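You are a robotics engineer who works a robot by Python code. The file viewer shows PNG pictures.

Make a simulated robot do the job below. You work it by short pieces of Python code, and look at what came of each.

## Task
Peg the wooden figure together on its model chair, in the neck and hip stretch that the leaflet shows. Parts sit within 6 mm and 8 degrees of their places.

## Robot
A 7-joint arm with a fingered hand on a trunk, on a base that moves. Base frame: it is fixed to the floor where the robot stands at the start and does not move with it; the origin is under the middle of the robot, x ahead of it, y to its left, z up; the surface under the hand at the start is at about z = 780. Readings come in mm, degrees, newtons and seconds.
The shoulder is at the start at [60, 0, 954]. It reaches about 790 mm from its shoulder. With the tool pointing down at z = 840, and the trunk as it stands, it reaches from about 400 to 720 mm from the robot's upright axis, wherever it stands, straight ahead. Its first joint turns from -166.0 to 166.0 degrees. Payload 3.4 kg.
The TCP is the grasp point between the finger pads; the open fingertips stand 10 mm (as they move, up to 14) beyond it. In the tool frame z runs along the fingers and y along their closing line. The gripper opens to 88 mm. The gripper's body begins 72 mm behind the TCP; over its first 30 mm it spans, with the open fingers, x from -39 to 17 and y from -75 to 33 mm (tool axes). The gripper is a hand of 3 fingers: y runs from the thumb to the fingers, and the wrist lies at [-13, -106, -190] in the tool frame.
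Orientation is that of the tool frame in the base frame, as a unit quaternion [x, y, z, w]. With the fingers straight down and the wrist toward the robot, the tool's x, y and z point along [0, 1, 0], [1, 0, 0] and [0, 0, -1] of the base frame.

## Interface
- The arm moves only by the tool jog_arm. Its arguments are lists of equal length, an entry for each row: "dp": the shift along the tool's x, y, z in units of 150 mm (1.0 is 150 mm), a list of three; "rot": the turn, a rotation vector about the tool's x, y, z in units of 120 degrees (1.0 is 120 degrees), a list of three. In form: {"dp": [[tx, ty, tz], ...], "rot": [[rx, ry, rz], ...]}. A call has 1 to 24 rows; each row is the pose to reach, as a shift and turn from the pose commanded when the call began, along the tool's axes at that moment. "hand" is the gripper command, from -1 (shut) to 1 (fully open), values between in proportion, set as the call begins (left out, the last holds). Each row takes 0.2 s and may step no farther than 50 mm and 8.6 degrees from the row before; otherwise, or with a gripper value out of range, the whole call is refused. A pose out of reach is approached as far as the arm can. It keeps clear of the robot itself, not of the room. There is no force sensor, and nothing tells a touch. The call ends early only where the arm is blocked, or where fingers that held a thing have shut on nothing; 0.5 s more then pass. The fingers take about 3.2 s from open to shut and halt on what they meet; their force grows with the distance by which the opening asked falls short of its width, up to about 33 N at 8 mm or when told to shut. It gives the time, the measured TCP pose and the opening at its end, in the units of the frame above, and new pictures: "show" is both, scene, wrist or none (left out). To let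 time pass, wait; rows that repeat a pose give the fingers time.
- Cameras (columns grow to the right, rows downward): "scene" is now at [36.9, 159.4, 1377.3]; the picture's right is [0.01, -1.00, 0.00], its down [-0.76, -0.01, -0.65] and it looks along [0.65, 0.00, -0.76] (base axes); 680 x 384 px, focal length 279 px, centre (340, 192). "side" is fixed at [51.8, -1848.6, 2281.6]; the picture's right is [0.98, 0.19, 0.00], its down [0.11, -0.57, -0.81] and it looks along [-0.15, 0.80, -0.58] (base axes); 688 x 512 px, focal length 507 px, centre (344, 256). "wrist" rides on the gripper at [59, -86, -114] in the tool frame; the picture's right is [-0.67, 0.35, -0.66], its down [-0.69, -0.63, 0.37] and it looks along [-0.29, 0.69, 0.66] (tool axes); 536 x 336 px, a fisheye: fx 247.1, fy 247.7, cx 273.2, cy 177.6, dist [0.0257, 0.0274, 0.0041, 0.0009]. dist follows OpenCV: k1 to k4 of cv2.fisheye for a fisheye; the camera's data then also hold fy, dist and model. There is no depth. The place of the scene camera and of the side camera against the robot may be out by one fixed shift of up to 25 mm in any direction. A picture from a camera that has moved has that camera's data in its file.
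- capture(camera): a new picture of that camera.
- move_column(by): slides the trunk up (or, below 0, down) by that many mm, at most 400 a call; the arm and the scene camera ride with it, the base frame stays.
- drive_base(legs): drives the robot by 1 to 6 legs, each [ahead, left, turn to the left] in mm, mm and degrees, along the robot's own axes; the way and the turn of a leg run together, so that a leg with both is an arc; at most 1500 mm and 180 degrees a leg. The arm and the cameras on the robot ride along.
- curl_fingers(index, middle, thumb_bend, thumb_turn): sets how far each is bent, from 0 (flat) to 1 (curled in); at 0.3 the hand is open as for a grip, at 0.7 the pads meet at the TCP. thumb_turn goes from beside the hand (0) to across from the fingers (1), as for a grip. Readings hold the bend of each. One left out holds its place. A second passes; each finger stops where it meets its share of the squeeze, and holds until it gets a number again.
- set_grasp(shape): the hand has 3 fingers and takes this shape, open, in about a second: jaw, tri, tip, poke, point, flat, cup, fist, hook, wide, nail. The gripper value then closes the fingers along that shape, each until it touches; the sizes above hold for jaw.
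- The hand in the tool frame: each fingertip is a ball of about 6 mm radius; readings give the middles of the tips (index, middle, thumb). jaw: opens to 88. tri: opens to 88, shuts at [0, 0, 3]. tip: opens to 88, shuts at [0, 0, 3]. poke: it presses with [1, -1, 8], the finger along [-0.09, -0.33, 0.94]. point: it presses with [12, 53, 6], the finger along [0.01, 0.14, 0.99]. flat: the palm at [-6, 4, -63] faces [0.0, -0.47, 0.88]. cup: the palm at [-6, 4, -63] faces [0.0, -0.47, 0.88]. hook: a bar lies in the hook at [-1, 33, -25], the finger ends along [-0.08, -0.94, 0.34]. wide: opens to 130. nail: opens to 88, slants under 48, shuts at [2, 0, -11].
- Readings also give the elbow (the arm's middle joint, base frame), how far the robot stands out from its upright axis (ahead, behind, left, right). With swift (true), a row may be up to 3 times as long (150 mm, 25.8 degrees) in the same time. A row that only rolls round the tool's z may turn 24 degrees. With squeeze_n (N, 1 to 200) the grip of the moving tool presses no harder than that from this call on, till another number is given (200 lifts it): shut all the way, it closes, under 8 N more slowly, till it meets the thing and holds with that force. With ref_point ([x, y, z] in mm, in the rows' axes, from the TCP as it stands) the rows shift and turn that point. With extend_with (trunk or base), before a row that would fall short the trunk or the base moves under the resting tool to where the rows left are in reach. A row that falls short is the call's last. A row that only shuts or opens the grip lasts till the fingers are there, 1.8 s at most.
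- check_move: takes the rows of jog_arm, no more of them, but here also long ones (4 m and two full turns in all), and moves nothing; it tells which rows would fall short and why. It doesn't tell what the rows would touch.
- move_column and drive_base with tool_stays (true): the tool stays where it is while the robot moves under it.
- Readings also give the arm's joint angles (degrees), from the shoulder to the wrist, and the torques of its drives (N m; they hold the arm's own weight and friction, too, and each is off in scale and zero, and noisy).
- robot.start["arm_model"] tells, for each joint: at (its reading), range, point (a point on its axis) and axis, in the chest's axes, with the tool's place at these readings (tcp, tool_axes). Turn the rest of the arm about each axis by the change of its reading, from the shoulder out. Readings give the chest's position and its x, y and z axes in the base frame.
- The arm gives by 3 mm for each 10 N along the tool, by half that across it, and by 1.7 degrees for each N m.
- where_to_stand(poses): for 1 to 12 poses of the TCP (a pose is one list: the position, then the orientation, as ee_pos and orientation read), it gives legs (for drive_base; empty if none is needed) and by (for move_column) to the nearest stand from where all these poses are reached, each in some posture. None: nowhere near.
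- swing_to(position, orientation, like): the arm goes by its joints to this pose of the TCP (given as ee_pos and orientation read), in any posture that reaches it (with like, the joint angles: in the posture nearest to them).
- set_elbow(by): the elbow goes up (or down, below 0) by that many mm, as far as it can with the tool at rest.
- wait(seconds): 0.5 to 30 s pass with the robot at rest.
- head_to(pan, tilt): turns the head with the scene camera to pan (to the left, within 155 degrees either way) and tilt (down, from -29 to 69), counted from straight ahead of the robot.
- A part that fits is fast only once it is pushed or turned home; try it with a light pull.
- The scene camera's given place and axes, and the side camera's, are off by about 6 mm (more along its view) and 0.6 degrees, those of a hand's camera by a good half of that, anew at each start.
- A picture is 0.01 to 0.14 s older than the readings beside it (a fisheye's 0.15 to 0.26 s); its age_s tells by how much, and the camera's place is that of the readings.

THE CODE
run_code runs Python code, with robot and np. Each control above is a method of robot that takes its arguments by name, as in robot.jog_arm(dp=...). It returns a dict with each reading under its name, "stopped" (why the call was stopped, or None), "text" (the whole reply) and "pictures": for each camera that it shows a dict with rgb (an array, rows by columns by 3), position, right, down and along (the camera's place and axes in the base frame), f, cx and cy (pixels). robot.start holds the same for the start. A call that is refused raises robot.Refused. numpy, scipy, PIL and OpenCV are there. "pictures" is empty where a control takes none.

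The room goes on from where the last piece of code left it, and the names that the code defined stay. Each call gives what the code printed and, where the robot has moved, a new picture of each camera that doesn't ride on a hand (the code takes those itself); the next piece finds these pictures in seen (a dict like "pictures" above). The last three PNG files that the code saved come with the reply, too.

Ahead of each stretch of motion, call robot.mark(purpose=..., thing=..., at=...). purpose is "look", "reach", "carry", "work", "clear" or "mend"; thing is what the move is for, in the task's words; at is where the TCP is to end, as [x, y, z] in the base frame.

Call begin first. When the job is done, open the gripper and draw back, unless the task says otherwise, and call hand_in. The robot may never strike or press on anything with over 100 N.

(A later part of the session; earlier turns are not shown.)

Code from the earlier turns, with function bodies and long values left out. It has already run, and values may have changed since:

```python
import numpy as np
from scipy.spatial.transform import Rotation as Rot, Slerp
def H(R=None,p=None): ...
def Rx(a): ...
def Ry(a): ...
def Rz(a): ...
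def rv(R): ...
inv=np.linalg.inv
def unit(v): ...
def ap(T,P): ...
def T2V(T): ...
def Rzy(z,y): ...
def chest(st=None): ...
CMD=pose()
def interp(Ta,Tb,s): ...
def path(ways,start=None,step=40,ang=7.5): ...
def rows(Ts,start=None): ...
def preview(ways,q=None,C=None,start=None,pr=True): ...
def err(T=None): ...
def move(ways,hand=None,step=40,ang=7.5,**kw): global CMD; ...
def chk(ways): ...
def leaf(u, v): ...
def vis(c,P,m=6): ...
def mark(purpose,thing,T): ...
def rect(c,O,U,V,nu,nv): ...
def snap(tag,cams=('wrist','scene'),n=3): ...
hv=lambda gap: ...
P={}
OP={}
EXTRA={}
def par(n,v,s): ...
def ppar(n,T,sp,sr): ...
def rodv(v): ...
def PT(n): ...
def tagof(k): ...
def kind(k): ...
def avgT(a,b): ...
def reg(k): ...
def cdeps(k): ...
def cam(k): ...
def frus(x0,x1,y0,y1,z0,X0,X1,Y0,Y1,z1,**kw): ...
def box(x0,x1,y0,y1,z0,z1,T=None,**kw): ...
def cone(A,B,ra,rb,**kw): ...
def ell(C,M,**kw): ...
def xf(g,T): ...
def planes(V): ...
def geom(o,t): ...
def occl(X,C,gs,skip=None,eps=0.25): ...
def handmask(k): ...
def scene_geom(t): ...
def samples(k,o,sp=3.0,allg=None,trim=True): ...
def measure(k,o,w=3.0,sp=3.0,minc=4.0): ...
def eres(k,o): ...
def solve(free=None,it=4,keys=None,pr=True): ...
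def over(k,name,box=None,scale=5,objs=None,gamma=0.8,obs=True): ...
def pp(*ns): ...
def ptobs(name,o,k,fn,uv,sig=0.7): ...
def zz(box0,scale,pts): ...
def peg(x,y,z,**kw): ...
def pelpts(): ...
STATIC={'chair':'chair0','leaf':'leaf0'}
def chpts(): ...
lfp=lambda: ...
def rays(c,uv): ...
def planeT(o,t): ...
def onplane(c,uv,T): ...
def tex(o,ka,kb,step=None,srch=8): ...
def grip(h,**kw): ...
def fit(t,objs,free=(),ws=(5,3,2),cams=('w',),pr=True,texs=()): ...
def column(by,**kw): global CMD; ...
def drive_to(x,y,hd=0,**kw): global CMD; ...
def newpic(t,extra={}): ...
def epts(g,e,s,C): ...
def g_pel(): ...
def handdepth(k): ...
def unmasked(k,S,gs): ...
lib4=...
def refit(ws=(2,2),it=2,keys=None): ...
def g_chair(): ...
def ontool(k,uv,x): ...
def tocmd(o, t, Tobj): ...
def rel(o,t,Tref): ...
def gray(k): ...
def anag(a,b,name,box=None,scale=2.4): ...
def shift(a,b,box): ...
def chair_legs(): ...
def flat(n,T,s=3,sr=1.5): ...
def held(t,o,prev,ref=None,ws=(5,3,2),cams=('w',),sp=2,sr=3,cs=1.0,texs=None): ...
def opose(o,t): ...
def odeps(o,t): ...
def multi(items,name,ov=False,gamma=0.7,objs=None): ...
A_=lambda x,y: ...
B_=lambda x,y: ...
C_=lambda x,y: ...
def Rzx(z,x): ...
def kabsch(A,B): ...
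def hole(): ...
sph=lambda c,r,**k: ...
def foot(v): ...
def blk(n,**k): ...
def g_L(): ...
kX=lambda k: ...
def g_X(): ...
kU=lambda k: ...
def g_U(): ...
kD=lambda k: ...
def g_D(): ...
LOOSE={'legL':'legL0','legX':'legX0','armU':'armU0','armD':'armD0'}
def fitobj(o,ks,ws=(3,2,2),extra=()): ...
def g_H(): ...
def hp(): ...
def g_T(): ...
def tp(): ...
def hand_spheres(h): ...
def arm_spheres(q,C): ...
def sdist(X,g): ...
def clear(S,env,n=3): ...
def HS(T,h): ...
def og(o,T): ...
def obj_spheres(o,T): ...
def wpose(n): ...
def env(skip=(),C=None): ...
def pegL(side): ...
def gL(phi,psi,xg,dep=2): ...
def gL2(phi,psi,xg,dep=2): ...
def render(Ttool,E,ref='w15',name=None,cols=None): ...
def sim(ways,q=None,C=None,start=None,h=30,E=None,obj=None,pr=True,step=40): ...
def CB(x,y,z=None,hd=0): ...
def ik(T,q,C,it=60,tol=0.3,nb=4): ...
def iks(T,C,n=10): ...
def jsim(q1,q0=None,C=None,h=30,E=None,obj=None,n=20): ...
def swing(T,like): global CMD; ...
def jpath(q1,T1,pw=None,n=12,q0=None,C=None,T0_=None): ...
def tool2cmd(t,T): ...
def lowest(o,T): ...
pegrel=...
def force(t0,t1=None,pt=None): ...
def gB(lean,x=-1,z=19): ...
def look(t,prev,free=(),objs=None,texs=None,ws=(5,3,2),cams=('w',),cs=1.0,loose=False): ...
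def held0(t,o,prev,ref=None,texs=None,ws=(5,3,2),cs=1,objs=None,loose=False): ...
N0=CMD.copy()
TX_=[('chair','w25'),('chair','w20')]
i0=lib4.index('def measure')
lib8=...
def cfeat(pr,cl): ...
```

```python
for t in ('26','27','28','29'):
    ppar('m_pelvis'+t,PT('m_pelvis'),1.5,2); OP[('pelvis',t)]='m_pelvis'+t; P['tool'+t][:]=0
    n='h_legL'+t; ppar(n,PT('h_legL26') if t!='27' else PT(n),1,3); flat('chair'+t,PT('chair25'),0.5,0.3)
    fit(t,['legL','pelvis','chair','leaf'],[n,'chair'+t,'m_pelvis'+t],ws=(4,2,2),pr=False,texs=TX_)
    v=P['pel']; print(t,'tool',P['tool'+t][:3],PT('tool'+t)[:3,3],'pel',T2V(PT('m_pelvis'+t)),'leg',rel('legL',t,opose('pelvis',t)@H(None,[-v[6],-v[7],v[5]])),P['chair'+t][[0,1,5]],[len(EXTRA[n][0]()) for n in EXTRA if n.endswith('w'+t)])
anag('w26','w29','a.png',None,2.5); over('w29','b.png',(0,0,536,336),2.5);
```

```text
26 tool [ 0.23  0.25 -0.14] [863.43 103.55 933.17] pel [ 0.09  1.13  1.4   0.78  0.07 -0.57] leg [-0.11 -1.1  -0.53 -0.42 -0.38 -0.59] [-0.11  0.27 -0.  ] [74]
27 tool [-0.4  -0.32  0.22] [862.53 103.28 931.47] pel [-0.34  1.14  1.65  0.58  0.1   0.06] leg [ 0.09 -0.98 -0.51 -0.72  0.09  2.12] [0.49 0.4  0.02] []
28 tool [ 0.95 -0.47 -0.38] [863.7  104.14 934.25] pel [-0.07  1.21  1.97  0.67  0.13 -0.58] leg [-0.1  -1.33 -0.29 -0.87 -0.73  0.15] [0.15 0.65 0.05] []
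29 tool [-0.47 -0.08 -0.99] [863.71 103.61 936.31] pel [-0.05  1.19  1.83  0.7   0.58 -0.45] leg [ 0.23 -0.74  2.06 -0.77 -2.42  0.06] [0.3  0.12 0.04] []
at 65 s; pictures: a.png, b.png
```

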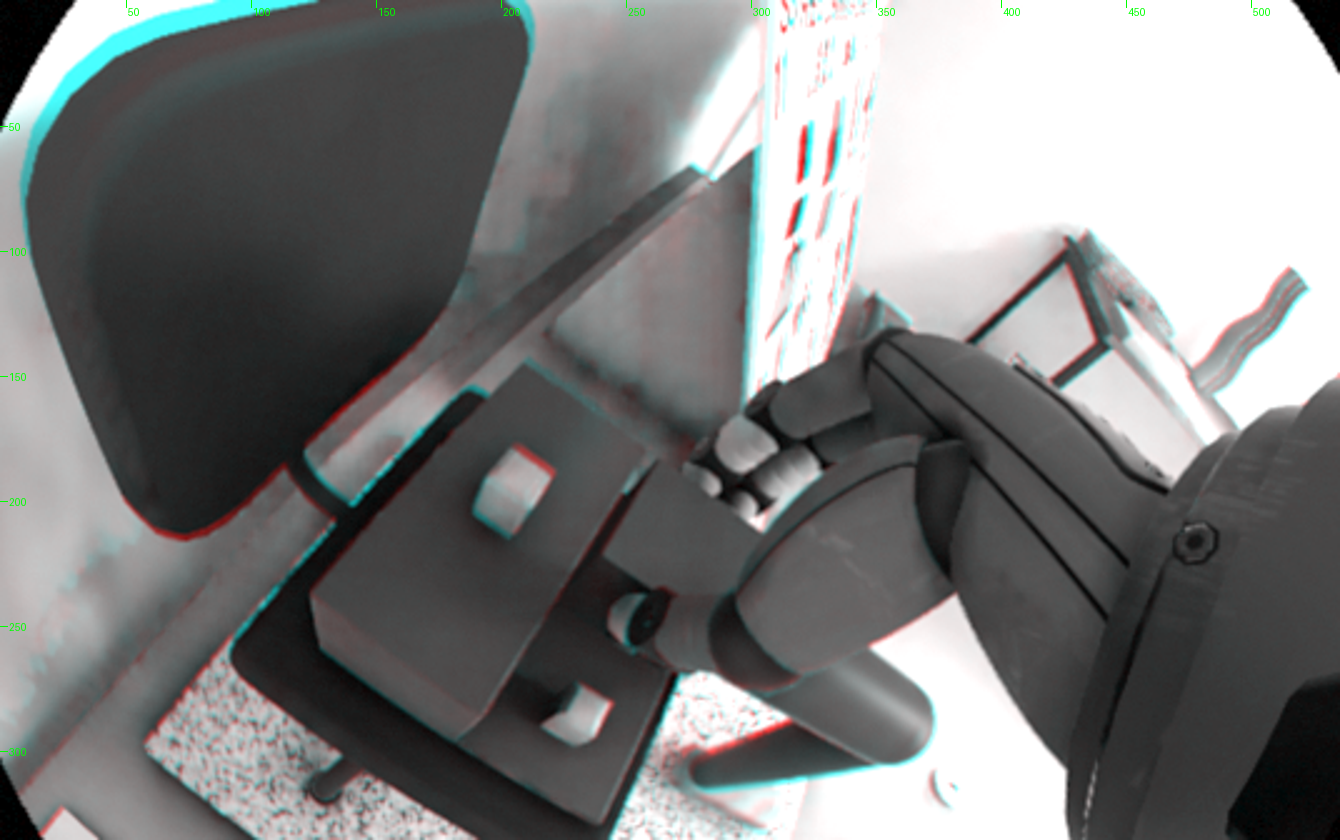

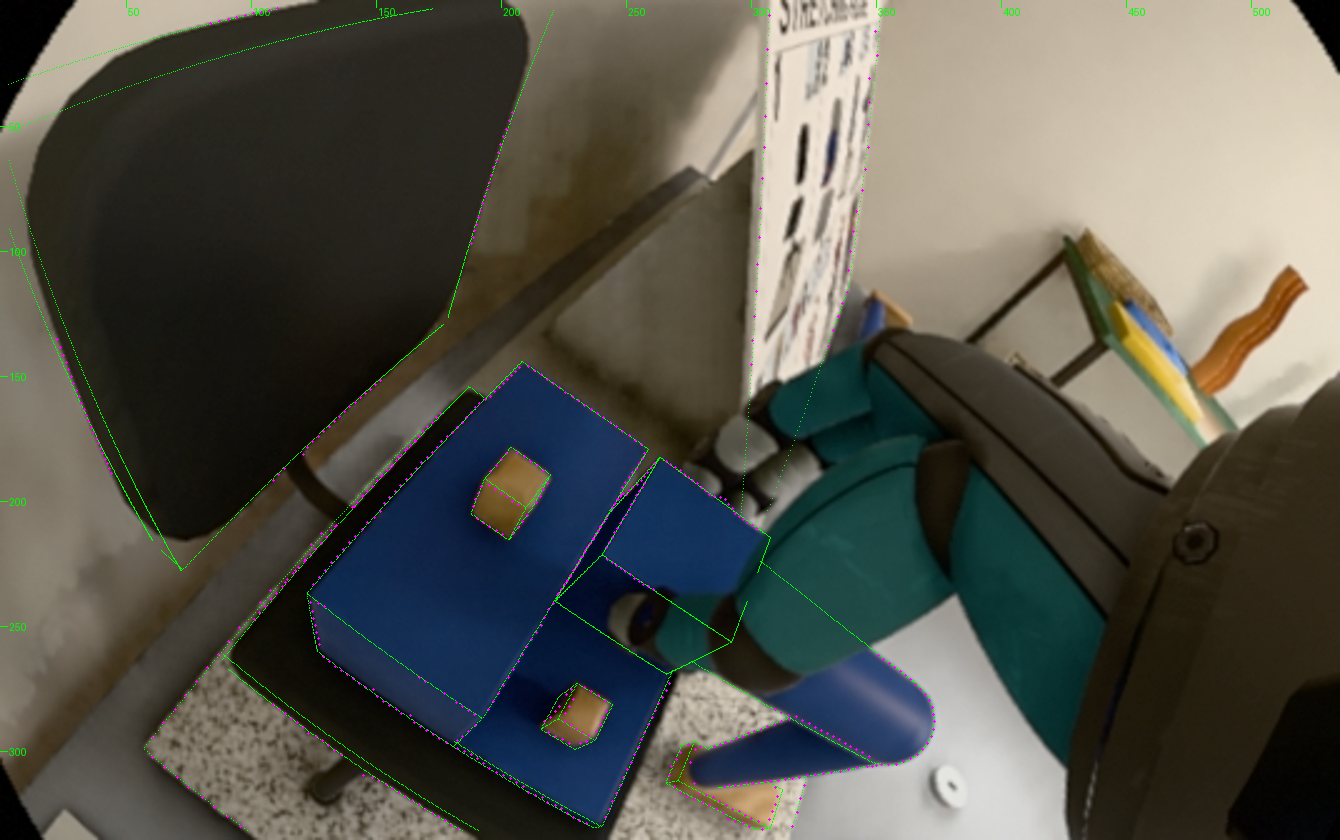

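```python
ppar('m_pelvis25',PT('m_pelvis'),1.5,2); OP[('pelvis','25')]='m_pelvis25'; v=P['pel']
for p0 in (0,-2):
    ppar('m_legL',pegrel(-1)@H(Ry(p0)),1.5,3)
    fit('25',['legL','pelvis','chair'],['m_legL','m_pelvis25','chair25'],ws=(5,3,2,2),pr=False,cams=('w','s'))
    print(T2V(PT('m_pelvis25')),rel('legL','25',opose('pelvis','25')@H(None,[-v[6],-v[7],v[5]])),np.median(np.abs(eres('w25','legL'))))
multi([('w25',(190,180,350,336),6),('s25',(395,150,455,245),8)],'a.png',True)
```

```text
[-0.21  0.65  0.75  0.23  0.44 -0.32] [ 1.    0.76  1.11  0.5  -1.26  1.53] 0.5330662891498046
[-0.2   0.69  0.79  0.27  0.43 -0.31] [ 1.03  0.83  1.19  0.53 -1.37  1.57] 0.60607417101905
at 65 s; pictures: a.png
```

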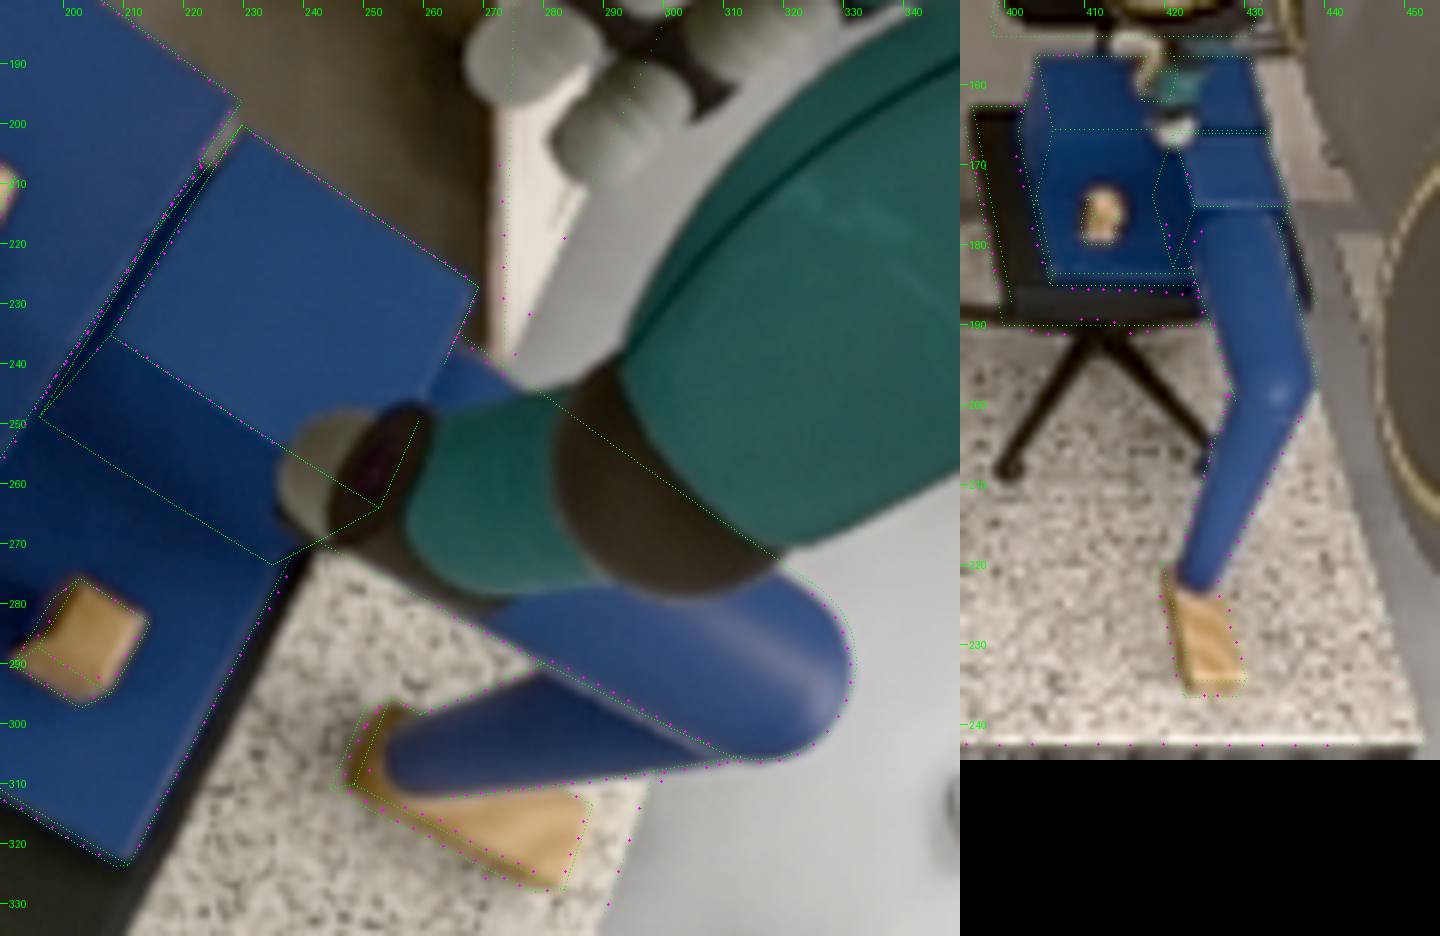

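```python
def pegT(t,side): v=P['pel']; return opose('pelvis',t)@H(None,[-v[6],side*v[7],v[5]])
A=H(Ry(1.5)@N0[:3,:3],N0[:3,3]+[0.5,0.3,18.5])
mark('mend','lift the bent leg clear to press it home again',A)
move([(A,5)]); snap(30,('wrist',)); STATIC['pelvis']='m_pelvis26'
held('30','legL','29',ws=(5,3,2,2),texs=[('chair','w26')],cs=0.5); print(rel('legL','30',pegT('30',-1)),'F',force('25'))
```

```text
t 65.7 pos [863.6 103.6 951.4] err [ 0.05 -0.1  -0.74 -0.04 -0.1  -0.08] gap 24.0 q [7.0, 44.9, 12.9, 73.6, 125.0, -63.3, -56.6]
rel [-39.41 -20.27  25.37  -0.52  -2.9   -0.46] slip [ 0.61  0.42  0.77 -0.19  2.5  -0.1 ] tool [ 0.07 -0.1   0.2 ] chair [903.13 123.59  -0.16] res {'w30legL': 0.34, 'w30chair': 0.25, 'w30leaf': 0.44, 'w30pelvis': 0.48}
tq [0.78, -13.33, 0.33, -4.39, -0.5, -0.09, -0.04]
[ 0.82 -0.58 17.79 -1.28 -2.97  0.12] F [ 0.46  0.05 -0.85]
at 66 s; pictures: scene, side
```

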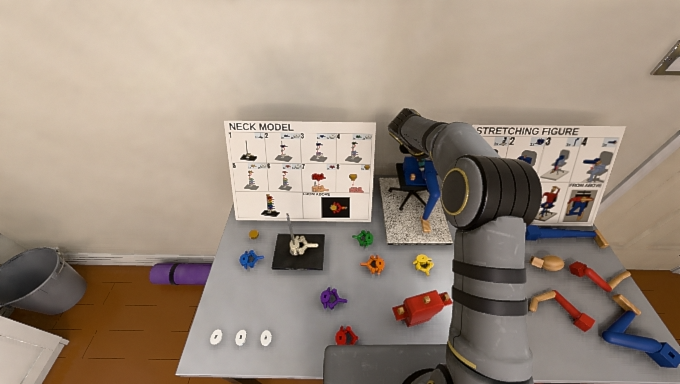

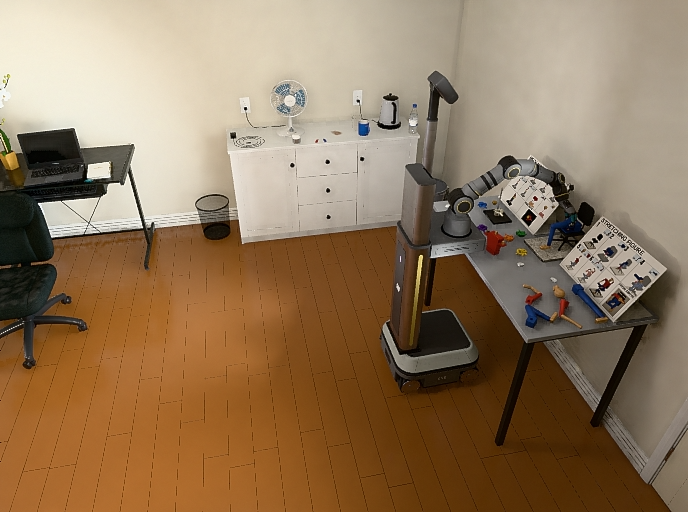

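```python
FLb=pegT('30',-1)@H(Rx(-0.6)@Rz(0.3),[0.1,-0.8,-0.5])
mark('work','press the bent leg home again',N0)
move([(tocmd('legL','30',FLb@H(None,[0,0,16.5])),3),(tocmd('legL','30',FLb@H(None,[0,0,8])),3)]); snap(31,('wrist',))
held('31','legL','30',ws=(5,3,2,2),texs=[('chair','w26')],cs=0.5); r_=rel('legL','31',pegT('31',-1)); F=force('25'); print(r_,'F',F)
if r_[2]<11 and F[2]<4:
    move([(tocmd('legL','30',FLb@H(None,[-1,0,-17])),3)]); snap(32,('wrist',))
    held('32','legL','31',ws=(7,4,2,2),texs=[('chair','w26')],cs=0.5); print(rel('legL','32',pegT('32',-1)),'F',force('25'))
```

```text
t 67.3 pos [864.56 103.06 942.9 ] err [ 0.43 -0.32  1.09  0.26  0.24  0.34] gap 24.0 q [7.7, 47.6, 13.8, 69.9, 126.4, -65.5, -60.6]
rel [-40.52 -20.93  16.79   0.14   0.87  -0.2 ] slip [-0.19  0.23 -0.05 -0.33 -0.48  0.18] tool [ 0.05 -0.11  0.45] chair [903.14 123.73  -0.2 ] res {'w31legL': 0.32, 'w31chair': 0.26, 'w31leaf': 0.19, 'w31pelvis': 0.55}
tq [-0.05, -12.79, 0.71, -4.46, -0.47, 0.0, 0.02]
[-0.27 -1.37  9.22 -0.64  0.8   0.36] F [ 0.01 -0.55 -0.68]
t 69.7 pos [862.52 101.67 929.7 ] err [-0.64 -1.73 12.89 -0.14 -0.49  0.3 ] gap 25.0 q [7.4, 48.9, 13.4, 70.7, 125.2, -63.8, -58.5]
rel [-40.81 -21.08   6.08  -0.12   0.65  -0.08] slip [ 0.47 -0.17 -2.35 -0.07 -0.49  0.16] tool [0.52 0.25 0.38] chair [902.91 123.64  -0.41] res {'w32legL': 0.35, 'w32chair': 0.4, 'w32leaf': 0.23, 'w32pelvis': 0.46}
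tq [0.42, 0.44, 1.38, 3.75, 2.05, 0.16, -0.29]
[-0.55 -1.66 -1.5  -0.9   0.57  0.49] F [ 0.79 -0.91 23.37]
at 70 s; pictures: scene, side
```

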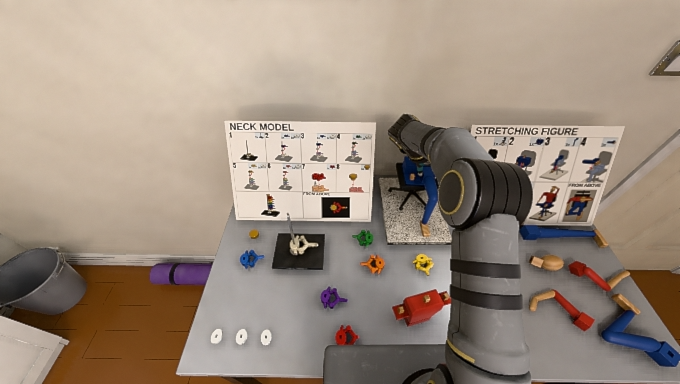

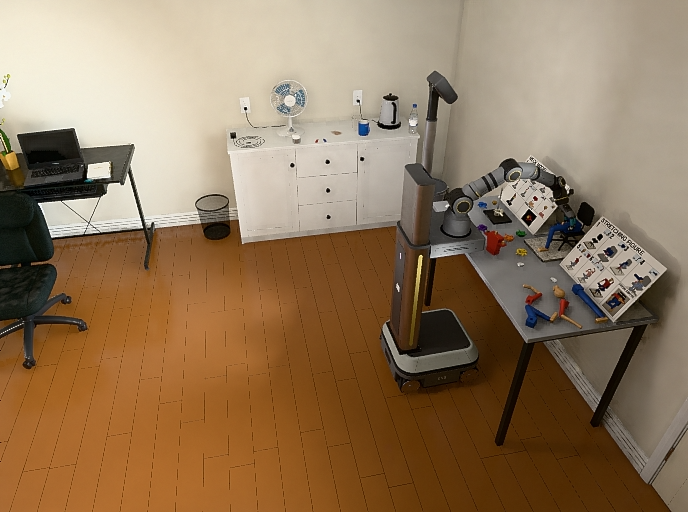

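```python
mark('work','light pull on the bent leg',N0)
move([(tocmd('legL','30',FLb@H(None,[0,0,2.5])),5)]); snap(33,('wrist',))
held('33','legL','32',ws=(7,4,2,2),texs=[('chair','w26')],cs=0.5); print(rel('legL','33',pegT('33',-1)),'F',force('25'))
anag('w32','w33','a.png',(130,100,390,336),3)
```

```text
t 71.1 pos [863.46 102.79 935.5 ] err [-0.68 -0.59 -0.81  0.15  0.26  0.22] gap 24.6 q [7.8, 48.3, 14.0, 70.1, 125.9, -65.2, -60.0]
rel [-41.28 -20.77   9.03   0.29  -0.1   -0.28] slip [ 0.09 -0.29  1.24  0.21  1.13  0.4 ] tool [-0.03  0.46 -1.59] chair [903.5  123.5   -0.67] res {'w33legL': 0.34, 'w33chair': 0.63, 'w33leaf': 0.46, 'w33pelvis': 0.81}
tq [-1.05, -14.16, 1.87, -5.94, -0.43, 0.31, 0.02]
[-1.03 -1.32  1.45 -0.49 -0.17  0.29] F [-0.65 -2.88 -3.84]
at 71 s; pictures: scene, side, a.png
```

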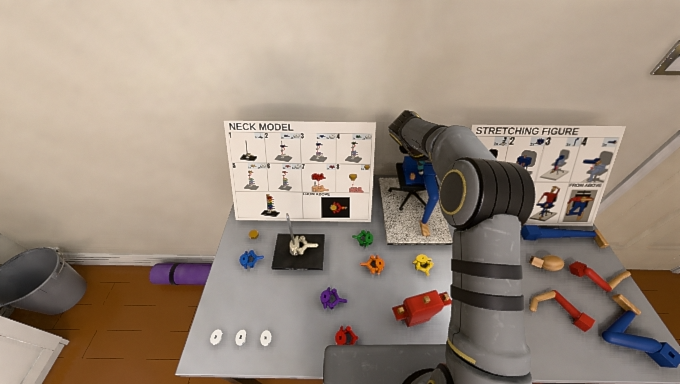

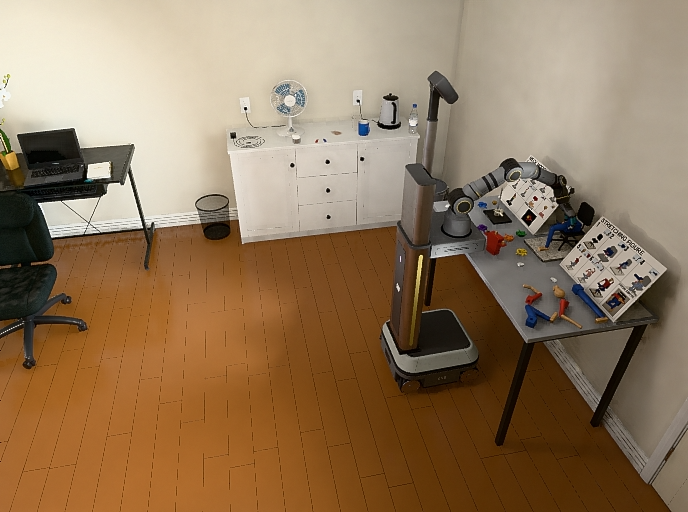

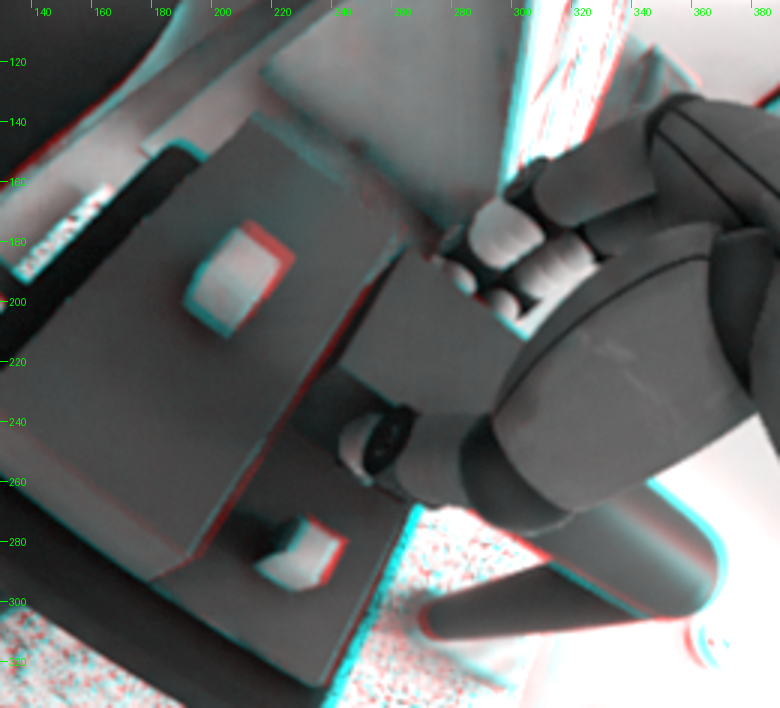

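```python
def sep(t):
    ppar('m_pelvis'+t,PT('m_pelvis26'),1.5,2); OP[('pelvis',t)]='m_pelvis'+t; P['tool'+t][:]=0
    fit(t,['legL','pelvis','chair','leaf'],['h_legL'+t,'chair'+t,'m_pelvis'+t],ws=(4,2,2),pr=False,texs=[('chair','w26')])
    print(t,'tool',P['tool'+t][:3],'pel',T2V(PT('m_pelvis'+t)),'leg',rel('legL',t,pegT(t,-1)))
sep('32');sep('33')
mark('work','press the bent leg home',N0)
move([(tocmd('legL','30',FLb@H(None,[-0.5,-0.3,-9])),3.5)]); snap(34,('wrist',))
held('34','legL','32',ws=(7,4,2,2),texs=[('chair','w26')],cs=0.5); sep('34'); print('F',force('25'))
```

```text
32 tool [0.64 0.31 0.6 ] pel [-0.08  1.07  1.56  0.65  0.08 -0.91] leg [-0.34 -1.68 -1.39 -0.83  0.5   0.75]
33 tool [ 0.4   0.41 -0.24] pel [-0.58  1.02  2.77  0.48  2.19 -1.02] leg [-0.19 -1.32  0.05 -0.09 -1.85  0.47]
t 72.2 pos [864.46 103.32 929.7 ] err [ 0.81  0.23  4.89  0.05 -0.18  0.32] gap 24.7 q [7.7, 48.9, 13.8, 70.3, 125.3, -64.4, -59.0]
rel [-39.11 -20.93   6.7   -0.64   1.16  -1.15] slip [ 1.32 -0.02  0.82 -0.84 -0.01  0.76] tool [-0.07 -0.36  0.86] chair [903.12 124.02  -0.32] res {'w34legL': 0.32, 'w34chair': 0.4, 'w34leaf': 0.24, 'w34pelvis': 0.43}
tq [-0.73, -7.14, 1.19, -1.57, 0.63, 0.3, -0.07]
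34 tool [-0.03 -0.31  0.87] pel [-0.07  1.07  1.33  0.53  0.11 -0.56] leg [ 1.22 -1.43 -0.89 -1.28  0.99 -0.57]
F [-0.62 -1.52  9.09]
at 72 s; pictures: scene, side
```

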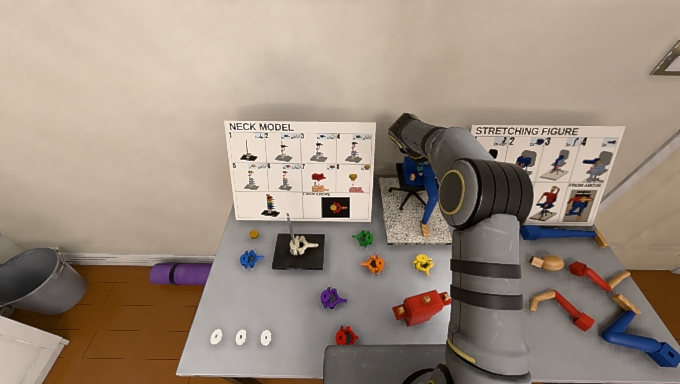

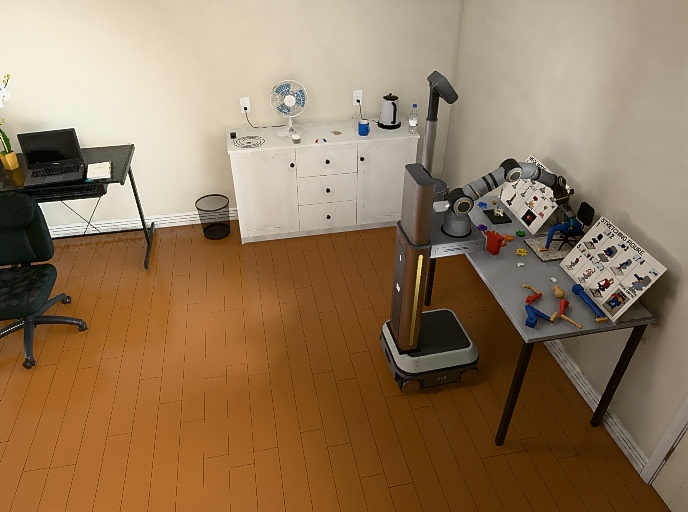

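```python
def com(o):
    gs=[g for g in og(o,np.eye(4)) if not g.get('ghost')]; S=obj_spheres(o,np.eye(4)); lo=(S[:,:3]-S[:,3:]).min(0);hi=(S[:,:3]+S[:,3:]).max(0)
    X=np.random.default_rng(0).uniform(lo,hi,(150000,3)); m=np.min([sdist(X,g) for g in gs],0)<0; return X[m].mean(0),m.mean()*np.prod(hi-lo)/1000
def rest(o,up):
    from scipy.optimize import minimize
    S=obj_spheres(o,np.eye(4)); c=com(o)[0]; f=lambda u:(c@unit(u)-(S[:,:3]@unit(u)-S[:,3]).min())
    u=unit(up)
    for s in (0.03,0.01,0.003,0.001):
        for i in range(60):
            cs=[unit(u+s*np.random.randn(3)) for j in range(20)]+[u]; u=min(cs,key=f)
    hgt=S[:,:3]@u-S[:,3]; return u,-hgt.min(),np.unique(S[hgt<hgt.min()+0.4].round(),axis=0)
print(com('legX')); uX,hX,cs=rest('legX',[0,0,1]); print(uX,hX,cs); print(rest('legX',[0,0,-1])[:2],PT('legX1')[2])
def gXb(al,zg=13,xg=2):
    R=Rzy([-np.cos(np.radians(al)),0,np.sin(np.radians(al))],[0,-1,0]); return H(R,np.array([xg,0,zg])-R@[-1.5,0,3])
def restT(u,h,yaw,xy):
    R=Rot.align_vectors([[0,0,1]],[u])[0].as_matrix(); f=R@[-1,0,0]; R=Rz(yaw-np.degrees(np.arctan2(f[1],f[0])))@R
    return H(R,[xy[0],xy[1],P['zt'][0]+h])
E0=env(); E1=env(['legX'])
for al in (12,18,24,30):
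    for zg in (13,16):
        g=gXb(al,zg); G=PT('legX1')@g; s=''
        for yaw,xy in ((35,(392,-375)),(15,(390,-360))):
            D=restT(uX,hX,yaw,xy); s+=str(clear(HS(D@g,26),E1,1))
        print(al,zg,'tilt',np.degrees(np.arcsin(-G[2,2])).round(),clear(HS(G,27),E0,2),'down',s,np.degrees(np.arcsin(-(D@g)[2,2])).round())
```

```text
(array([-45.88,   4.58,  27.96]), np.float64(143.2952447433553))
[0.36 0.04 0.93] 9.06704674291189 [[-112.  -64.   36.    0.]
 [-112.  -61.   36.    0.]
 [ -82.   51.   34.   14.]
 [ -75.   45.   32.   14.]
 [ -69.   40.   30.   14.]
 [ -62.   35.   28.   14.]
 [ -56.   29.   26.   14.]
 [ -49.   24.   24.   15.]
 [ -43.   19.   22.   15.]
 [ -36.   13.   20.   15.]
 [ -30.    8.   18.   15.]
 [ -23.    3.   16.   15.]]
(array([-0.2 , -0.13, -0.97]), np.float64(37.29569978124647)) [ -0.2   -0.12  -0.97 817.83]
12 13 tilt 0.0 [(-4.9, 'table', 41), (3.8, 'legX', 28)] down [(8.2, 'table', 0)][(7.9, 'table', 1)] 9.0
12 16 tilt 0.0 [(-6.6, 'table', 41), (3.8, 'legX', 28)] down [(11.0, 'table', 0)][(10.5, 'table', 2)] 9.0
18 13 tilt 6.0 [(2.6, 'table', 41), (3.8, 'legX', 28)] down [(7.9, 'table', 1)][(6.8, 'table', 2)] 3.0
18 16 tilt 6.0 [(-0.0, 'table', 41), (3.8, 'legX', 28)] down [(10.5, 'table', 1)][(9.4, 'table', 2)] 3.0
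24 13 tilt 12.0 [(3.8, 'legX', 28), (11.0, 'table', 41)] down [(7.3, 'table', 1)][(5.8, 'table', 2)] -3.0
24 16 tilt 12.0 [(3.8, 'legX', 28), (8.1, 'table', 41)] down [(9.9, 'table', 1)][(8.4, 'table', 3)] -3.0
30 13 tilt 18.0 [(3.8, 'legX', 28), (14.6, 'table', 14)] down [(4.1, 'table', 37)][(4.7, 'table', 3)] -9.0
30 16 tilt 18.0 [(3.8, 'legX', 28), (11.7, 'table', 14)] down [(6.3, 'table', 37)][(6.8, 'table', 3)] -9.0
at 72 s; pictures: none, as the robot has not moved
```

```python
g=gXb(24,13); G=PT('legX1')@g; D=restT(uX,hX,25,(392,-368))@g
print(ap(G,[-13,-106,-190]),ap(D,[-13,-106,-190]))
for b in ((250,-50),(150,-100),(50,-150),(-50,-200)):
    C=CB(*b); E=env(['legX'],C)
    for nm,T in (('pick',G),('down',D)):
        for q in iks(T,C):
            if abs(q[2])<80: print(b,nm,q,clear(np.vstack([HS(T,26),arm_spheres(q,C)[:12]]),{'p':E['platform']}),clear(arm_spheres(q,C)[:12],{'t':E['table']}))
```

```text
[ 206.52 -381.84  821.53] [ 266.41 -545.89  807.33]
(250, -50) pick [107.  74.  -0.  96.  74.  87. -94.] [(160.0, 'p', 75)] [(125.6, 't', 0)]
(250, -50) pick [ 107.   74.   -0.   96. -106.  -87.   86.] [(160.0, 'p', 75)] [(125.5, 't', 0)]
(150, -100) pick [ 96.  72.   5. 110. -92. -80.  75.] [(112.4, 'p', 68)] [(123.7, 't', 0)]
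(150, -100) pick [  91.   72.   -0.  110.   92.   85. -105.] [(112.4, 'p', 68)] [(128.2, 't', 0)]
(150, -100) down [  88.   89.    7.   61. -148. -114.  -71.] [(142.0, 'p', 80)] [(119.2, 't', 1)]
(150, -100) down [ 91.  90.  13.  61.  28. 112. 112.] [(139.5, 'p', 80)] [(113.3, 't', 0)]
(50, -150) pick [ 95.  76.  21. 116. -82. -66.  63.] [(80.2, 'p', 68)] [(126.4, 't', 0)]
(50, -150) pick [  67.   72.   -0.  116.  115.   88. -110.] [(80.2, 'p', 68)] [(125.9, 't', 0)]
(50, -150) pick [ 67.  72.  -0. 116. -65. -88.  70.] [(80.2, 'p', 68)] [(125.8, 't', 0)]
(50, -150) down [  76.   86.   10.   70. -137. -103.  -70.] [(145.2, 'p', 80)] [(116.6, 't', 0)]
(50, -150) down [ 76.  86.  10.  70.  43. 103. 110.] [(145.2, 'p', 80)] [(116.7, 't', 0)]
(-50, -200) pick [ 62.  74.  15. 113. -52. -77.  63.] [(72.1, 'p', 70)] [(128.5, 't', 0)]
(-50, -200) pick [  43.   72.   -0.  113.  140.   88. -106.] [(71.6, 'p', 70)] [(129.0, 't', 0)]
(-50, -200) pick [ 43.  72.  -0. 113. -40. -88.  74.] [(71.6, 'p', 70)] [(128.9, 't', 0)]
(-50, -200) down [  58.   86.    6.   68. -120.  -99.  -68.] [(125.0, 'p', 79)] [(118.9, 't', 0)]
(-50, -200) down [ 58.  86.   6.  68.  60.  99. 112.] [(125.0, 'p', 79)] [(118.9, 't', 0)]
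at 72 s; pictures: none, as the robot has not moved
```

```python
ppar('m_legL',pegrel(-1)@H(Ry(-1)),1.5,3); STATIC['legL']='m_legL'; STATIC['pelvis']='m_pelvis'
FX=pegL(1); E1=env(['legX']); hX_,KX,AX=P['Xg'].reshape(3,3)
def gcyl(A,B,s,side,phi,psi=0):
    a=unit(B-A)*side; R=Rzx(np.array([0,0,-1.])-a*(-a[2]),a)@Rx(phi)@Ry(psi)
    return H(R,A*(1-s)+B*s-R@[-1,0,2.5])
DX=restT(uX,hX,10,(390,-350))
res=[]
for nm,A,B in (('thigh',hX_,KX),('shin',KX,AX)):
  for side in (1,-1):
    best=[]
    for s in np.arange(0.1,0.9,0.1):
      for phi in (-30,-15,0,15,30):
        gg=gcyl(A,B,s,side,phi); h=25.5 if nm=='thigh' else 22
        S=HS(FX@gg,h); c1=clear(S,E1,1)[0]; Sx=np.delete(S,[0,1,14,15,28,29],0); c2=clear(Sx,{'self':og('legX',FX)},1)[0]; c3=clear(HS(DX@gg,h),{'t':E1['table']},1)[0]
        best.append((min(c1[0],c2[0],c3[0]+3),round(s,1),phi,c1,c2,c3,ap(inv(gg),[-46,4.6,28]).round()))
    best.sort(key=lambda r:-r[0]); print(nm,side)
    for b in best[:4]: print('   ',b)
```

```text
thigh 1
    (7.4, np.float64(0.2), 15, (7.4, 'pelvis', 14), (7.4, 'self', 25), (7.9, 't', 0), array([  5., -15.,  -2.]))
    (4.2, np.float64(0.3), 30, (7.0, 'chair', 14), (7.3, 'self', 24), (1.2, 't', 0), array([ -3., -15.,   2.]))
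    (3.2, np.float64(0.1), 15, (3.2, 'pelvis', 14), (3.9, 'self', 12), (8.1, 't', 0), array([ 12., -15.,  -2.]))
    (2.7, np.float64(0.4), 30, (9.2, 'chair', 14), (2.7, 'self', 24), (1.0, 't', 0), array([-11., -15.,   2.]))
thigh -1
    (-5.7, np.float64(0.8), 15, (27.9, 'legL', 7), (-5.7, 'self', 3), (-5.6, 't', 14), array([40., 11., -8.]))
    (-7.699999999999999, np.float64(0.7), 30, (14.1, 'legL', 7), (-4.7, 'self', 7), (-10.7, 't', 14), array([ 32.,   7., -11.]))
    (-7.9, np.float64(0.8), 30, (20.1, 'legL', 7), (0.3, 'self', 7), (-10.9, 't', 14), array([ 40.,   7., -11.]))
    (-9.5, np.float64(0.7), 15, (22.7, 'legL', 6), (-9.5, 'self', 4), (-5.5, 't', 14), array([32., 11., -8.]))
shin 1
    (9.7, np.float64(0.7), 0, (13.7, 'legL', 0), (12.5, 'self', 24), (6.7, 't', 14), array([-23., -30.,  15.]))
    (9.1, np.float64(0.6), -15, (9.1, 'wall', 64), (11.1, 'self', 24), (11.0, 't', 14), array([-13., -32.,   7.]))
    (8.5, np.float64(0.6), 0, (18.3, 'legL', 0), (12.1, 'self', 24), (5.5, 't', 14), array([-13., -30.,  15.]))
    (7.9, np.float64(0.7), -15, (7.9, 'wall', 64), (12.5, 'self', 24), (12.2, 't', 14), array([-23., -32.,   7.]))
shin -1
    (10.4, np.float64(0.7), 0, (11.7, 'legL', 14), (12.4, 'self', 24), (7.4, 't', 28), array([21., 30., 15.]))
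    (9.1, np.float64(0.6), 0, (17.1, 'legL', 14), (10.1, 'self', 0), (6.1, 't', 28), array([11., 30., 15.]))
    (8.8, np.float64(0.8), 0, (8.8, 'legL', 14), (12.9, 'self', 24), (8.7, 't', 28), array([31., 30., 15.]))
    (6.7, np.float64(0.7), 15, (6.7, 'legL', 14), (10.4, 'self', 0), (12.9, 't', 28), array([21., 32.,  7.]))
at 72 s; pictures: none, as the robot has not moved
```

```python
gX2=gcyl(hX_,KX,0.22,1,17)
A=H(None,[0,0.7,4.5])@CMD; U1=H(None,[-4,0,30])@A; U2=H(None,[-70,0,75])@A
mark('clear','bent leg',U2)
move([A]); grip(hv(43)); move([(U1,15),U2]); snap(35)
look('35','34',['m_legL'],cams=('w','s'),texs=[('chair','w25'),('chair','w20')]); print(T2V(inv(pegrel(-1))@PT('m_legL')))
mark('reach','crossed leg',G)
drive_to(50,-150); snap(36); newpic('36',LOOSE)
fit('36',['legX','armU','armD','head','leaf'],cams=('w','s'))
over('w35','a.png',(100,100,380,336),4,gamma=0.6); over('w36','b.png',(0,0,536,336),2.2);
```

```text
t 72.7 pos [864.37 103.36 930.  ] err [ 0.72 -0.43  0.69 -0.    0.06  0.2 ] gap 24.7 q [7.7, 48.8, 13.9, 70.3, 125.4, -64.6, -59.2]
t 74.2 stopped None gap 43.7 tips [[5.3, 26.5, 3.0], [-9.5, 27.9, 2.8], [0.9, -27.3, 2.3]] err [ 0.03 -0.99 -0.51 -0.    0.06  0.2 ]
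t 75.9 pos [ 792.73  103.74 1004.1 ] err [-0.92 -0.05 -0.21  0.07 -0.07  0.32] gap 43.4 q [10.1, 26.5, 14.2, 91.7, 130.0, -64.1, -60.3]
tool [ 0.56 -0.37 -0.96 -0.02 -0.12  0.03] chair [901.84 123.95  -0.29] res {'w35chair': 0.24, 'w35leaf': 0.36, 'w35pelvis': 0.39, 'w35legL': 0.46, 's35chair': 0.26, 's35leaf': 0.12, 's35pelvis': 0.56, 's35legL': 0.31}
m_legL [-38.42 -20.3    7.38   0.02   0.4   -0.75] +- [0.11 0.25 0.45 0.2  0.17 0.17]
[ 2.12  0.46  0.78 -0.14  0.24 -0.74]
drive None [ 596.2  -243.01 1004.5 ] [  52.46 -147.71 1083.4    -0.05    0.01    0.2 ] 43.4 [10.2, 26.4, 14.2, 91.7, 130.1, -64.2, -60.5]
{('w36', 'legX'): (62, 0.51), ('w36', 'armU'): (60, 0.61), ('w36', 'armD'): (85, 0.38), ('w36', 'head'): (70, 0.35), ('w36', 'leaf'): (39, 0.23), ('s36', 'legX'): (48, 0.35), ('s36', 'armU'): (61, 0.16), ('s36', 'armD'): (46, 0.17), ('s36', 'head'): (30, 0.31), ('s36', 'leaf'): (51, 0.23)}
at 78 s; pictures: scene, side, a.png, b.png
```

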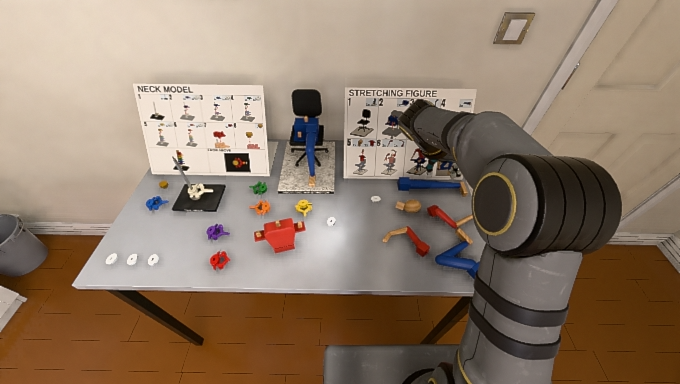

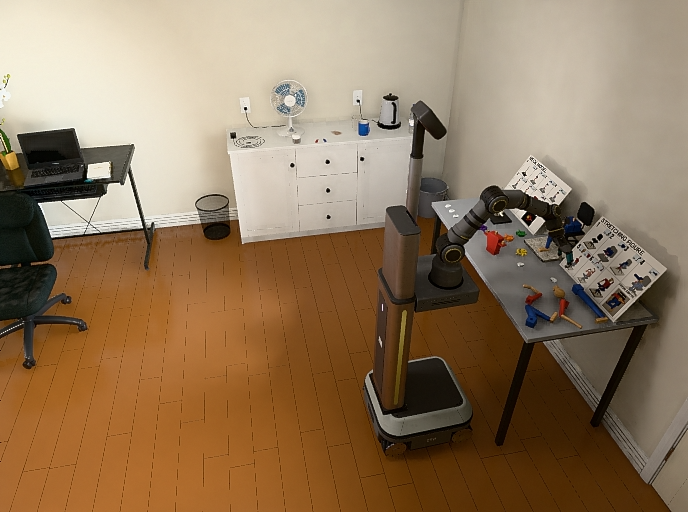

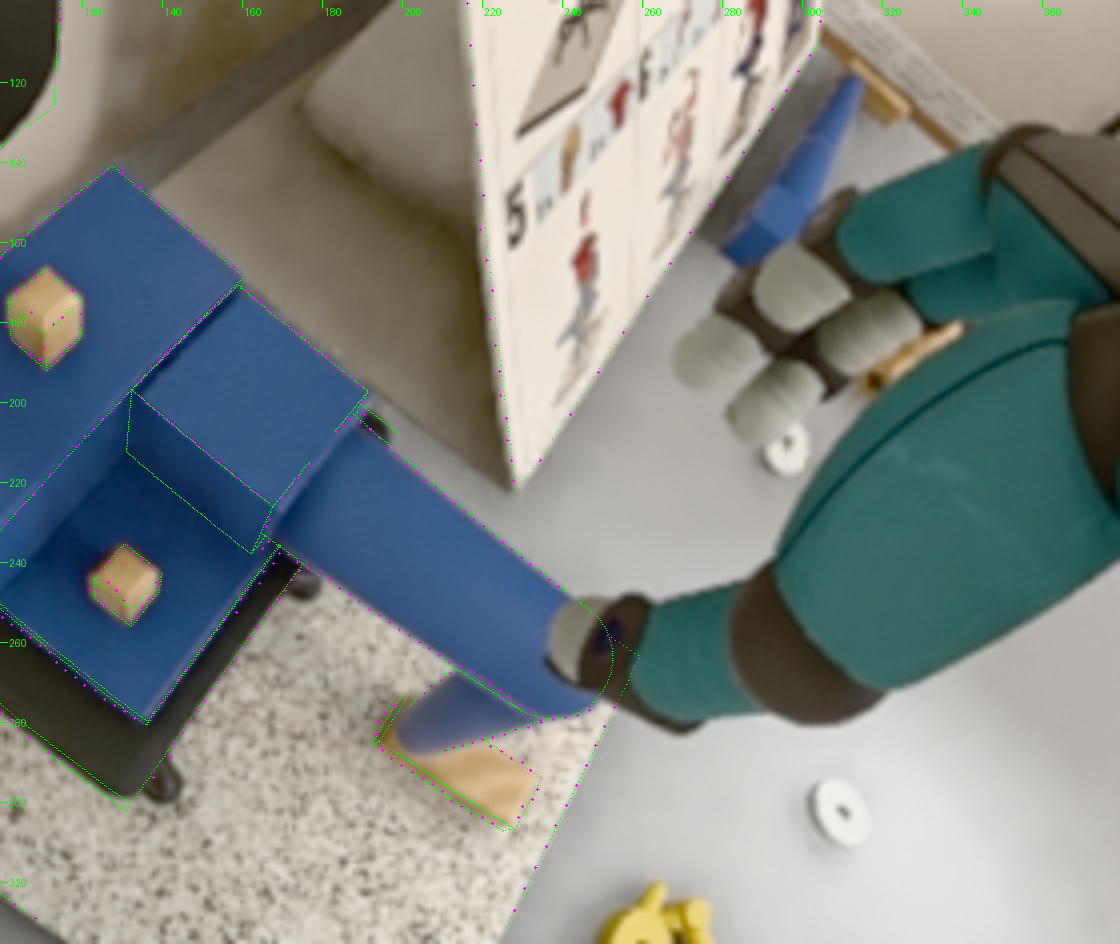

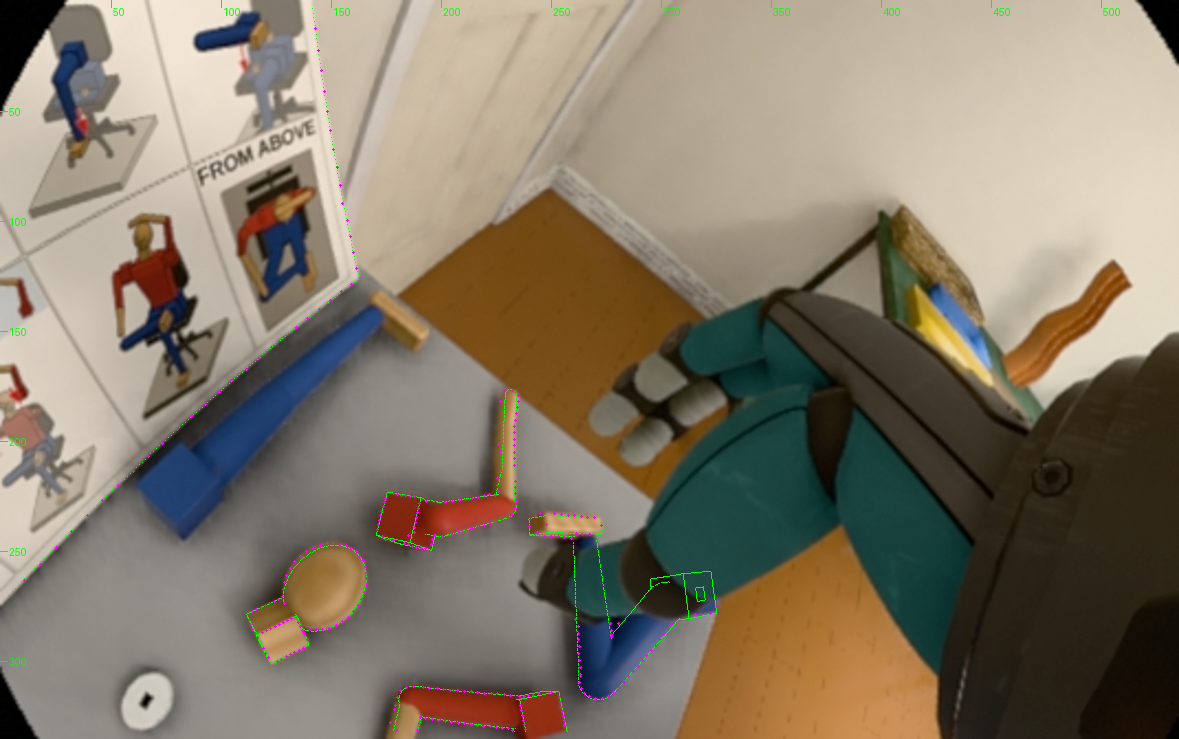

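```python
g=gXb(24,13); G=PT('legX1')@g; PRE=H(None,[0,0,25])@G@H(None,[0,0,-65])
q1,e=ik(PRE,[67,72,0,116,115,88,-110],chest(),nb=30); print(q1,e); tr=jsim(q1)
q=sim([G@H(None,[0,0,-28]),G],q=q1,start=PRE,h=28)
DX=restT(uX,hX,10,(390,-350)); D=DX@g
U1=H(None,[-5,0,40])@G; U2=H(None,[-20,0,115])@G; U3=H(None,[0,0,100])@D
q=sim([U1,U2],q=q,start=G,h=23,E=env(['legX'],chest()),obj=('legX',inv(g)))
q3,e=ik(U3,[70,75,0,90,90,95,100],chest(),nb=30); print(q3,e)
W=jpath(q3,U3,q0=q,T0_=U2); q=sim(W+[H(None,[0,0,5])@D],q=q,start=U2,h=23,E=env(['legX'],chest()),obj=('legX',inv(g))); print([w[:3,3].round() for w in W[::4]])
```

```text
[  81.28   62.86   -0.12  118.76  101.29   84.99 -104.72] 2.5023448387336562e-05
[[596.0, -244.0, 1006.0], [607.0, -334.0, 919.0], [574.0, -393.0, 846.0], [514.0, -413.0, 804.0], [445.0, -406.0, 804.0], [370.0, -395.0, 846.0]]
    [((-3.0, 16, 29), ('hand', 'legX')), ((2.7, 15, 14), ('hand', 'table')), ((42.9, 9, 0), ('hand', 'armD'))]
rows 3 err 0.0 jump 4.8 q [  73.   72.    3.  116.  112.   84. -111.] lo [  73.   63.   -0.  116.  101.   84. -111.] hi [  81.   72.    3.  119.  112.   85. -105.]
    [((4.8, 2, 28), ('hand', 'legX')), ((11.0, 2, 41), ('hand', 'table'))]
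rows 4 err 0.0 jump 9.3 q [  72.   44.   -1.  135.  110.   85. -102.] lo [  71.   44.   -1.  116.  110.   84. -111.] hi [  73.   72.    3.  135.  113.   86. -102.]
    [((19.8, 0, 105), ('obj', 'table')), ((24.1, 0, 81), ('obj', 'armD')), ((27.9, 0, 69), ('obj', 'armU')), ((30.4, 0, 41), ('hand', 'table'))]
[ 75.83  57.49   3.66 106.2   59.11  97.05 102.04] 4.6629073709975633e-11
rows 31 err 0.0 jump 7.6 q [74. 77.  2. 91. 59. 96. 97.] lo [  72.   44.   -1.   91.   59.   85. -102.] hi [ 76.  77.   3. 135. 110.  97. 102.]
    [((5.0, 30, 151), ('obj', 'table')), ((9.9, 30, 3), ('hand', 'table')), ((20.3, 30, 81), ('obj', 'armU'))]
[array([ 404., -357.,  927.]), array([ 406., -354.,  944.]), array([ 406., -356.,  955.]), array([ 407., -361.,  956.]), array([ 408., -363.,  949.]), array([ 406., -362.,  933.]), array([ 398., -355.,  913.])]
at 78 s; pictures: none, as the robot has not moved
```

```python
W=jpath(q1,PRE,[0.8,3.5,1,0.8,1,0.7,1]); q=sim(W); print([w[:3,3].round() for w in W[::3]]); print(len(W))
r=chk(W[:24])
if 'every row' in r['text'] and min(w[2,3] for w in W)>840:
    move(W,hand=hv(47)); snap(37); newpic('37',LOOSE)
    fit('37',['legX','armU','armD','head','leaf'],texs=[('leaf','w2')],ws=(6,4,2))
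    print(P['tool37']); over('w37','b.png',(0,0,536,336),2.5);
```

```text
rows 15 err 0.1 jump 15.5 q [  80.   63.   -1.  119.  102.   86. -105.] lo [   9.   26.   -1.   92.  102.  -64. -105.] hi [ 80.  63.  14. 119. 133.  86. -60.]
    []
[array([ 615., -273.,  996.]), array([ 638., -363.,  988.]), array([ 593., -433.,  987.]), array([ 488., -457.,  954.]), array([ 400., -428.,  889.])]
15
every row is in reach
fingertips at the last pose, as now bent (base frame): [[523.0, -219.0, 854.0], [523.0, -223.0, 840.0], [475.0, -194.0, 842.0]]
t 82.7 pos [ 370.2  -394.37  846.7 ] err [-0.23  0.22  1.    0.15 -0.15 -0.07] gap 46.2 q [76.5, 62.7, -4.1, 119.1, 104.2, 88.6, -103.8]
{('w37', 'legX'): (184, 0.62), ('w37', 'armU'): (98, 0.55), ('w37', 'armD'): (73, 0.58), ('w37', 'head'): (43, 0.7), ('w37', 'leaf'): (53, 0.33), 'tex_leaf_w2_w37': (76, 0.37)}
[ 1.2   1.39  0.41 -0.12  0.11 -0.2 ]
at 83 s; pictures: scene, side, b.png
```

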